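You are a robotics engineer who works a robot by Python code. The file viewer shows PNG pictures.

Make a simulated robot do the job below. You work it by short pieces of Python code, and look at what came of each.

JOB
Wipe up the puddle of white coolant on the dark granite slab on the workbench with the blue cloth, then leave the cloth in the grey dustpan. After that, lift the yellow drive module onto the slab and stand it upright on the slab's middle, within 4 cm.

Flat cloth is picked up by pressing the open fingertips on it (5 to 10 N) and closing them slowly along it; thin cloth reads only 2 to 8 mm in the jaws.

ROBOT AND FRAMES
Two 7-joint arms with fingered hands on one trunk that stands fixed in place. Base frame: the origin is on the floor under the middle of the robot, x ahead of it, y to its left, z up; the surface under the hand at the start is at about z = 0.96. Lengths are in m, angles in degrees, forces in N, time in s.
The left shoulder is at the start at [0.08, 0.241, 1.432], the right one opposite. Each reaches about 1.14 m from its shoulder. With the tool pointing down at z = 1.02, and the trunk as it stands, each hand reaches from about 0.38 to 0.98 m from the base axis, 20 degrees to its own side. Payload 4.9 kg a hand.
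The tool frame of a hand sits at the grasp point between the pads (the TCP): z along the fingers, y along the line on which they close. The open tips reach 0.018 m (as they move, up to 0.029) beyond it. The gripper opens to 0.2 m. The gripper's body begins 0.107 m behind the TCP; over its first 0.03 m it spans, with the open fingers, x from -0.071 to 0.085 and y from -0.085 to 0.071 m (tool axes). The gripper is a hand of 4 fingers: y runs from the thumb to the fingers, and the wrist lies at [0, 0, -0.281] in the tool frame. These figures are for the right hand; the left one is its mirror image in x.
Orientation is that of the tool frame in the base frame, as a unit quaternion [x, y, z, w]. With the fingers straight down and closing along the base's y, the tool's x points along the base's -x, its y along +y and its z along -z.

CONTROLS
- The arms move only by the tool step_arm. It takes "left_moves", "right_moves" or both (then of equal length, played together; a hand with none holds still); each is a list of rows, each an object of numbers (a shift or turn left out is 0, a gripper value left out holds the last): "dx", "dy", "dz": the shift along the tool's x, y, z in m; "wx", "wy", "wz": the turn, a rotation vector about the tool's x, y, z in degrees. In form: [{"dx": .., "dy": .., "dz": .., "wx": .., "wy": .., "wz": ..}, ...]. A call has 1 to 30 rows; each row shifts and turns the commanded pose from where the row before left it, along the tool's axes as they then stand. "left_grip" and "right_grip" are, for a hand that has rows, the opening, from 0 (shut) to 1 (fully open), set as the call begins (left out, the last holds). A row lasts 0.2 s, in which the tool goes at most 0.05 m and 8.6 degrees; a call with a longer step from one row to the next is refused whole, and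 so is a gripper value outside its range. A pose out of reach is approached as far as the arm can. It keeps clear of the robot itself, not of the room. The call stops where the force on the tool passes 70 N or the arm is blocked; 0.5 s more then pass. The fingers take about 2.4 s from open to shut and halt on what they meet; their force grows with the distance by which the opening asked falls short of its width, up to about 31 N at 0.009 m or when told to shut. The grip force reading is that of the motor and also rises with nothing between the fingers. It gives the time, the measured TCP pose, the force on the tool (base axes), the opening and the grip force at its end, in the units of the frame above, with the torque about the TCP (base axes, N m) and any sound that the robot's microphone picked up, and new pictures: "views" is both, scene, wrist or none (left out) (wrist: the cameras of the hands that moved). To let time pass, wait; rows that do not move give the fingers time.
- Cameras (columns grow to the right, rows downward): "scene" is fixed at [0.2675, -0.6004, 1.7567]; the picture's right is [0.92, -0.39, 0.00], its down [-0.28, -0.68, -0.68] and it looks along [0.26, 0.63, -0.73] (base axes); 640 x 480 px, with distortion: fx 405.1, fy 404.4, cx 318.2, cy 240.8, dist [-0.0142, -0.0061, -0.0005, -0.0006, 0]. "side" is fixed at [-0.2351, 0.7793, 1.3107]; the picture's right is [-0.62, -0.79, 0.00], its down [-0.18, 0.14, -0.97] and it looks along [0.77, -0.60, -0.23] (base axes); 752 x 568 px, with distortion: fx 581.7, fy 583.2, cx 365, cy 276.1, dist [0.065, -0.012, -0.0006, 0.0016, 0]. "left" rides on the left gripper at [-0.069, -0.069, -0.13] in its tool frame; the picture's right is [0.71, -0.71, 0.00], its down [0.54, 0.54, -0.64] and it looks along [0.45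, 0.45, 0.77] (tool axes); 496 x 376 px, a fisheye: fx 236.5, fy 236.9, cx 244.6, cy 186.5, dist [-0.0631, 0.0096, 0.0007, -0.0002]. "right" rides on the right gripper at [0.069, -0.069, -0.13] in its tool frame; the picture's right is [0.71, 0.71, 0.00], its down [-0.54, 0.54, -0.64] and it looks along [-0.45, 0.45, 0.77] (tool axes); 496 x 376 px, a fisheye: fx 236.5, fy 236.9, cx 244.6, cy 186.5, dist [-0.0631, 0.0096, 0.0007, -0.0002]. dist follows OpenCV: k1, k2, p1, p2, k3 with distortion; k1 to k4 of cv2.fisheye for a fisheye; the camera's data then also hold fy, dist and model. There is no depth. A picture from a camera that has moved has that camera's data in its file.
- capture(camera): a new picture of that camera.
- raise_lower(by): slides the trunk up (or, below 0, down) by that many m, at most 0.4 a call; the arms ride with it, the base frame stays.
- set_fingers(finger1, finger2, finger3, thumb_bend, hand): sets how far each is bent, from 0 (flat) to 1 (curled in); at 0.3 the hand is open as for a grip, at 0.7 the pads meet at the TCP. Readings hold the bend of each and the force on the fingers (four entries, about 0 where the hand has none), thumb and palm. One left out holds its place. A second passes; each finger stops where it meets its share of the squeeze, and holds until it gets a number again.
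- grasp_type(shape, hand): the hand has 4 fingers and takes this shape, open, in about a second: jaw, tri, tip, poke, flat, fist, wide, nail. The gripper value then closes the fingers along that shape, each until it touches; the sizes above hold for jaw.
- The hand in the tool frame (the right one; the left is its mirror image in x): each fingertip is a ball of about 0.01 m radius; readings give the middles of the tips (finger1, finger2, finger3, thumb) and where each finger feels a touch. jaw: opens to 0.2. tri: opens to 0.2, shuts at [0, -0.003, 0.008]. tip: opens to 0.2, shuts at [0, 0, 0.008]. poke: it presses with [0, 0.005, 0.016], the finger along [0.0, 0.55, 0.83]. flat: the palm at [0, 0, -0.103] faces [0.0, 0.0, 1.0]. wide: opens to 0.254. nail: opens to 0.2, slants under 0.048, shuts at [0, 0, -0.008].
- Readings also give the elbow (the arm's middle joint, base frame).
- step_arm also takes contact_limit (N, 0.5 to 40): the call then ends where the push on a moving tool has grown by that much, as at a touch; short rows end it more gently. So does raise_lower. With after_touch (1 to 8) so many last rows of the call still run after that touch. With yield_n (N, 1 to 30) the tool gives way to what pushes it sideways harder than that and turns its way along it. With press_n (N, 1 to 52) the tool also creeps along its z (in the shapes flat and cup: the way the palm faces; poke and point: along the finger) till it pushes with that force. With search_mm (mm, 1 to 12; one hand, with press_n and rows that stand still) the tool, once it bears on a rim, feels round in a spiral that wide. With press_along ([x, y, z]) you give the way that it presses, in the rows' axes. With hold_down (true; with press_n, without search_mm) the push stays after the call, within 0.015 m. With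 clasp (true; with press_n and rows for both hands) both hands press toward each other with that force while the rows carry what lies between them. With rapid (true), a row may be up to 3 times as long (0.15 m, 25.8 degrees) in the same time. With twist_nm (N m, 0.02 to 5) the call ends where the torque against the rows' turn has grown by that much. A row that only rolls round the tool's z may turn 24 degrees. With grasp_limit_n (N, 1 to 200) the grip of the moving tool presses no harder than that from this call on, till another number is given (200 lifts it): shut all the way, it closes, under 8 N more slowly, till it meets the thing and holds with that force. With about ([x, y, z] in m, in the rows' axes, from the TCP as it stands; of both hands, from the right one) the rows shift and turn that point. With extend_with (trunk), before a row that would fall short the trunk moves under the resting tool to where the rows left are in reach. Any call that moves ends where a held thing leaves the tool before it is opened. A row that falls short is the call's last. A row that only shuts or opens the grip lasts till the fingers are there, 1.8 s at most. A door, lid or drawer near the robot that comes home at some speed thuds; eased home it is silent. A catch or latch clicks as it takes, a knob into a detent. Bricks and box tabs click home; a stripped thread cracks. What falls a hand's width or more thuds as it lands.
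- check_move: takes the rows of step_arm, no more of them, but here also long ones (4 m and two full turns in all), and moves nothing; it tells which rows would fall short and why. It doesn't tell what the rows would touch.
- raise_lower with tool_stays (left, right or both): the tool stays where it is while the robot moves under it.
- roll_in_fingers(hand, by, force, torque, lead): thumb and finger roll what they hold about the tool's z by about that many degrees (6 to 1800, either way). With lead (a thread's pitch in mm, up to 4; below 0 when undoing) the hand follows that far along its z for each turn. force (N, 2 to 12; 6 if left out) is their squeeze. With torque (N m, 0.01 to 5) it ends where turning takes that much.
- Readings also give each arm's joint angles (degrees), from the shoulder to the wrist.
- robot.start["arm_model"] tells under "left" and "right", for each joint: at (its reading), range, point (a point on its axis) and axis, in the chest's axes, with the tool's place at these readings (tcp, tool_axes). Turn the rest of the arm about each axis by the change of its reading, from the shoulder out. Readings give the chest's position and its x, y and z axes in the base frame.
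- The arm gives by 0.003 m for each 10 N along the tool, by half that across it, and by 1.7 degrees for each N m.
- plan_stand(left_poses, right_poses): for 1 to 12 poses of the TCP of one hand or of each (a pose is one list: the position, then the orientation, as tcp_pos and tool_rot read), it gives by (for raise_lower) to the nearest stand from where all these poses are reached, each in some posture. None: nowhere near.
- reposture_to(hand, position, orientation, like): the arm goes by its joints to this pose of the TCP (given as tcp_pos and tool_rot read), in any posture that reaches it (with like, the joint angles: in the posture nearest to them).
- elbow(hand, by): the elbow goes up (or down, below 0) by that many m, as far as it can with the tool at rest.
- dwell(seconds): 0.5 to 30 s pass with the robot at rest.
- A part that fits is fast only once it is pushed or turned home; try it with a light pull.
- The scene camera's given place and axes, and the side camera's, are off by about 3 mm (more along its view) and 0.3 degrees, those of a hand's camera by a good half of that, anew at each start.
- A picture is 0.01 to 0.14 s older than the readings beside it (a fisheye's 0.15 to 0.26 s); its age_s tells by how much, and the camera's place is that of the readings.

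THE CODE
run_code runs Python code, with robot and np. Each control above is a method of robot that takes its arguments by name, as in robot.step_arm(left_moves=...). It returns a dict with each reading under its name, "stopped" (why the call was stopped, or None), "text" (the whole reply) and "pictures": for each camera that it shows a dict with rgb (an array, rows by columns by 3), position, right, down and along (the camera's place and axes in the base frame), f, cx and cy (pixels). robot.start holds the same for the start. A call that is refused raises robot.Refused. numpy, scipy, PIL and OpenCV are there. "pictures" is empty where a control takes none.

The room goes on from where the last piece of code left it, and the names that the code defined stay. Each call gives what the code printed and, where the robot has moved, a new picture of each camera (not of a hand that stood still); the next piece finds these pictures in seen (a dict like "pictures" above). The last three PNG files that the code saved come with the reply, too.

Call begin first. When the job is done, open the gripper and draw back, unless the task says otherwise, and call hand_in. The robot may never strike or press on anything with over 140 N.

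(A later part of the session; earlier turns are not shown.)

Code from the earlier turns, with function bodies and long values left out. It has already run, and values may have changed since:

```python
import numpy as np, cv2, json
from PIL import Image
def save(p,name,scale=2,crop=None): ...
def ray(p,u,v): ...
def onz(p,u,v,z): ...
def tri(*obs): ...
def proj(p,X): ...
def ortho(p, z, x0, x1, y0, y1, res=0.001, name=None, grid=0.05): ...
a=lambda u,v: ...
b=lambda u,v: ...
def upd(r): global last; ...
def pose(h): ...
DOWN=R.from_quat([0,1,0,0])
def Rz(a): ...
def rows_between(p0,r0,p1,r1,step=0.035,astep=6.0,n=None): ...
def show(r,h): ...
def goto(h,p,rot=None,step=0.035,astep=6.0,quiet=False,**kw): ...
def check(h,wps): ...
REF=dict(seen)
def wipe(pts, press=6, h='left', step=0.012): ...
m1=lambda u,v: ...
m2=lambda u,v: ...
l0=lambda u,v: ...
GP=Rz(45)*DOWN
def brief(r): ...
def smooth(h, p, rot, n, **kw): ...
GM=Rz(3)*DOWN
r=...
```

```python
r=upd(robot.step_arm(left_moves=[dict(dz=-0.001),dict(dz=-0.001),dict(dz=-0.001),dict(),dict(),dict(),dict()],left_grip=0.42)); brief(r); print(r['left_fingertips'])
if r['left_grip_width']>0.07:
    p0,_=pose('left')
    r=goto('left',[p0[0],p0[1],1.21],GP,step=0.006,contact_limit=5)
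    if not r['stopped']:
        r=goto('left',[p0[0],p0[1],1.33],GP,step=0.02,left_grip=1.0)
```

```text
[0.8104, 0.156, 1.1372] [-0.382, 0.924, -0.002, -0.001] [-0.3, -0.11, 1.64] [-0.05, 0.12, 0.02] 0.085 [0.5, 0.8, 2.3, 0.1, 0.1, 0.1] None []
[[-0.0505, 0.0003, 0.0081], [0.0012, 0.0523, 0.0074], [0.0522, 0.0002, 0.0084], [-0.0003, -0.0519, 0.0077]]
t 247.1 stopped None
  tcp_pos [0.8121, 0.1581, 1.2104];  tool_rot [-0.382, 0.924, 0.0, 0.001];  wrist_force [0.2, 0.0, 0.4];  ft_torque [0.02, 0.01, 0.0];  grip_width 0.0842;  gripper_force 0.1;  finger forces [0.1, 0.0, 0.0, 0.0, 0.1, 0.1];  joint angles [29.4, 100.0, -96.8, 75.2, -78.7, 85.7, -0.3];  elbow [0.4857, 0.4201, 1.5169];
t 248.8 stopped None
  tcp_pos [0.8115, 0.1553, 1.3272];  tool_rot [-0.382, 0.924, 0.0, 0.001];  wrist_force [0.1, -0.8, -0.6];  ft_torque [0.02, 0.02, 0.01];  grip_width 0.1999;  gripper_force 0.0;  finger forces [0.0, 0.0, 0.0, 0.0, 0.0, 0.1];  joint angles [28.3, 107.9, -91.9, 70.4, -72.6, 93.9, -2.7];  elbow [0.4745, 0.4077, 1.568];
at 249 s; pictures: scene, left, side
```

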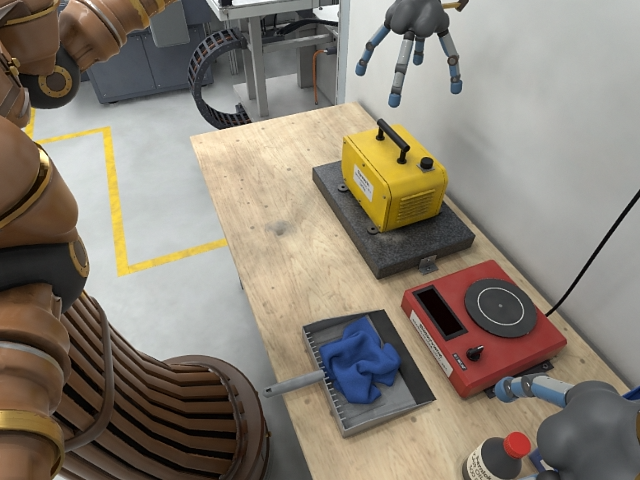

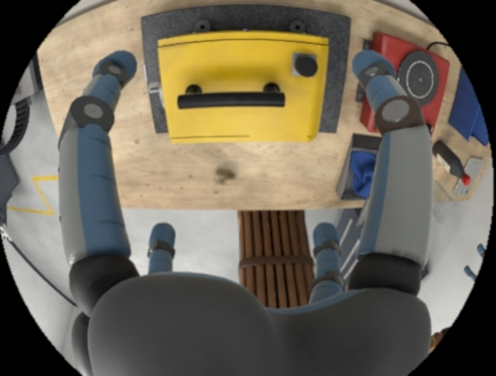

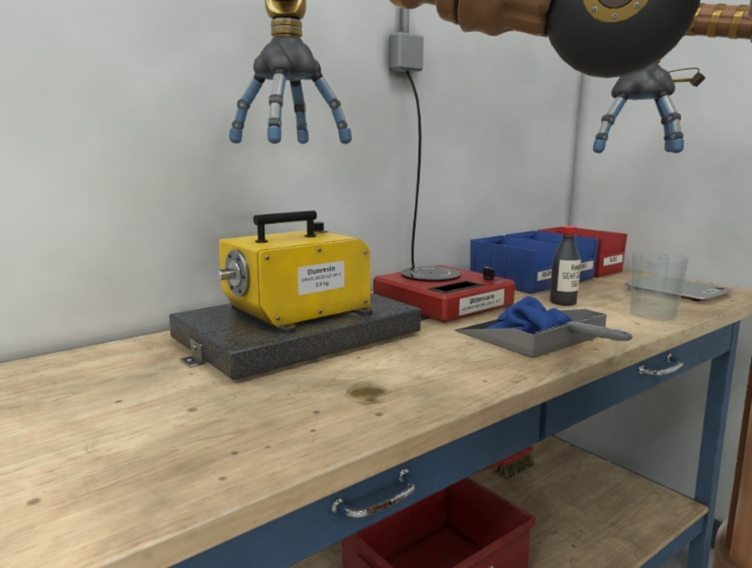

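```python
PF=robot.capture(camera='left')['pictures']['left']
r=goto('left',[0.60,0.40,1.33],DOWN)
r=upd(robot.dwell(seconds=2))
ps=robot.capture(camera='scene')['pictures']['scene']
i1=ortho(PF,0.970,0.62,1.0,-0.12,0.42,res=0.0007);i2=ortho(ps,0.970,0.62,1.0,-0.12,0.42,res=0.0007)
Image.fromarray(np.vstack([i1,i2])).save('a.png')
d=np.abs(cv2.GaussianBlur(ps['rgb'].astype(float),(0,0),0.8)-cv2.GaussianBlur(REF['scene']['rgb'].astype(float),(0,0),0.8))
save(np.clip(d*3,0,255).astype(np.uint8),'b.png',1.5)
save(ps,'c.png',5,(255,290,455,450))
```

```text
t 251.5 stopped None
  tcp_pos [0.5961, 0.3966, 1.3324];  tool_rot [0.001, 1.0, 0.0, 0.002];  wrist_force [-0.1, 0.3, 1.0];  ft_torque [0.02, 0.03, -0.01];  grip_width 0.1999;  gripper_force 0.1;  finger forces [0.0, 0.1, 0.0, 0.1, 0.0, 0.0];  joint angles [71.4, 104.9, -77.5, 109.6, -71.9, 96.0, -49.2];  elbow [0.2558, 0.636, 1.5541];
at 253 s; pictures: scene, left, side, a.png, b.png, c.png
```

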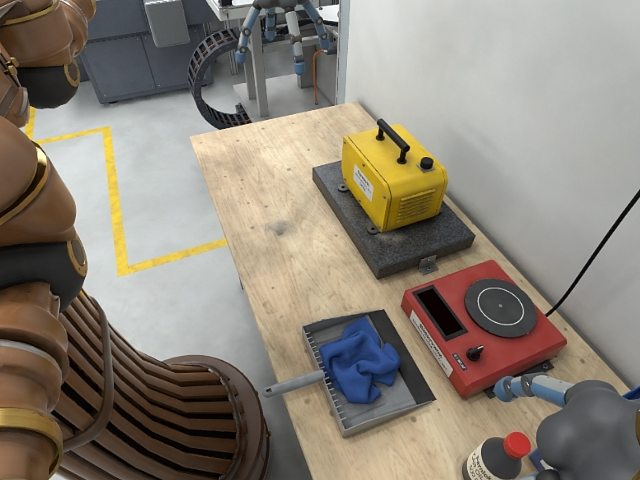

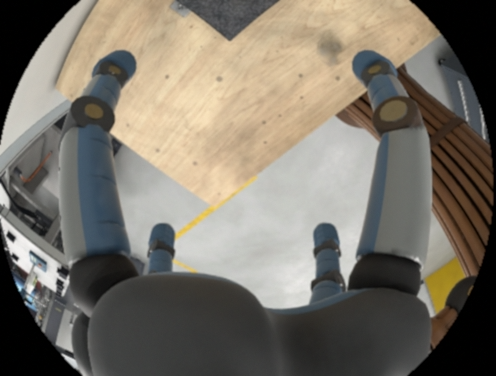

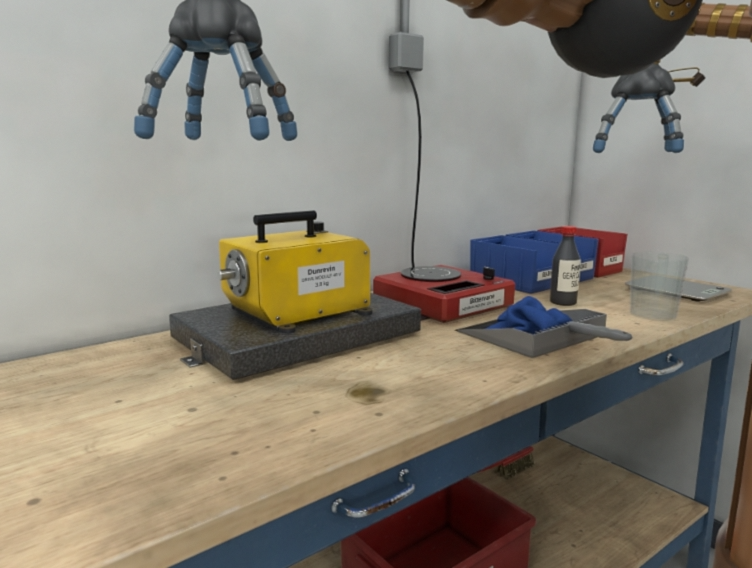

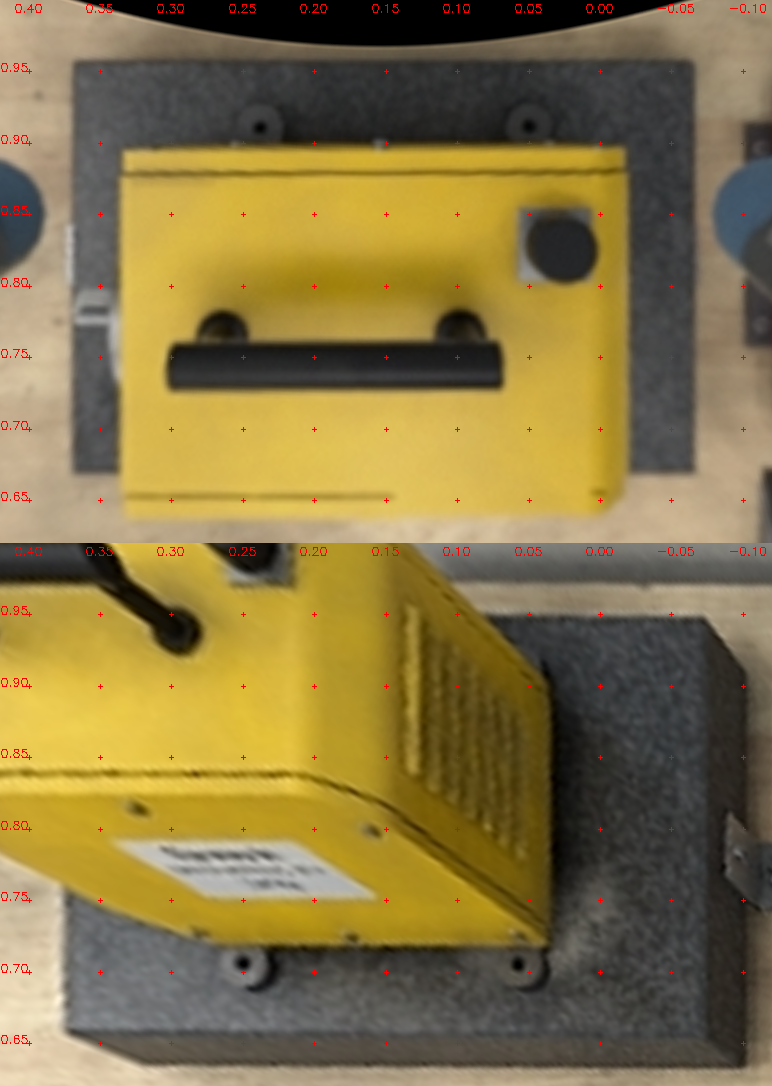

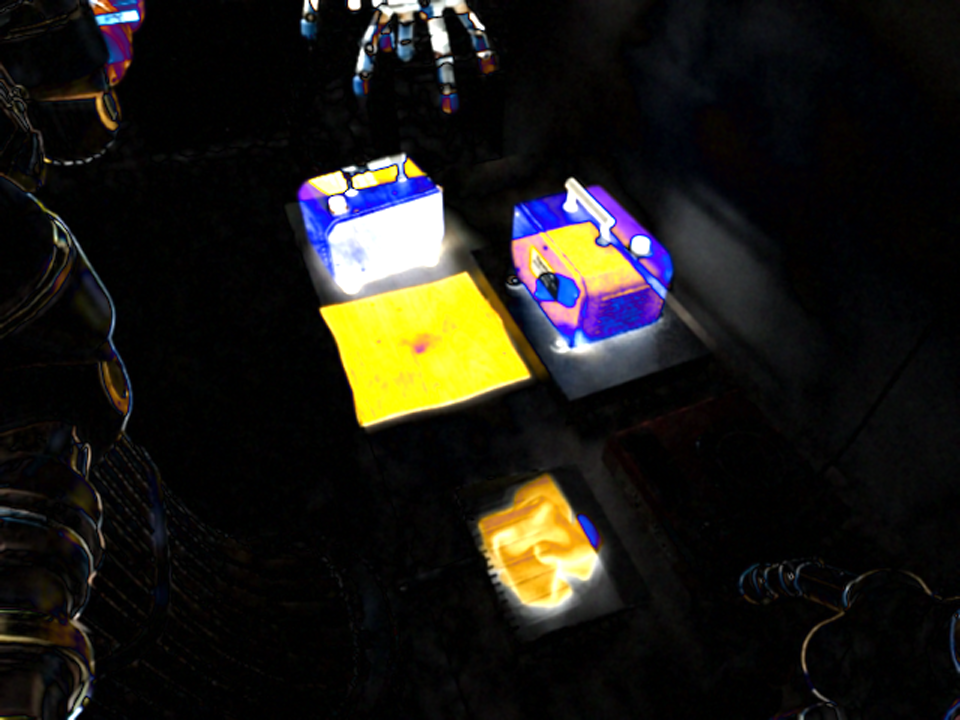

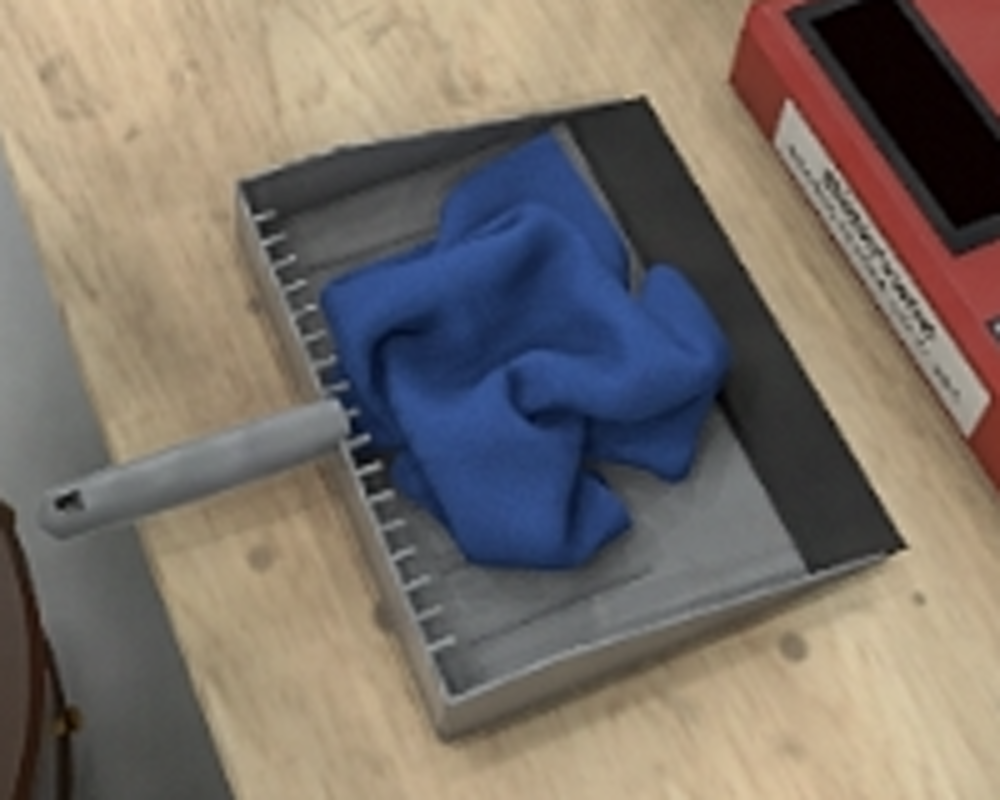

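Request:
hand_in()

```text
Handed in.
```

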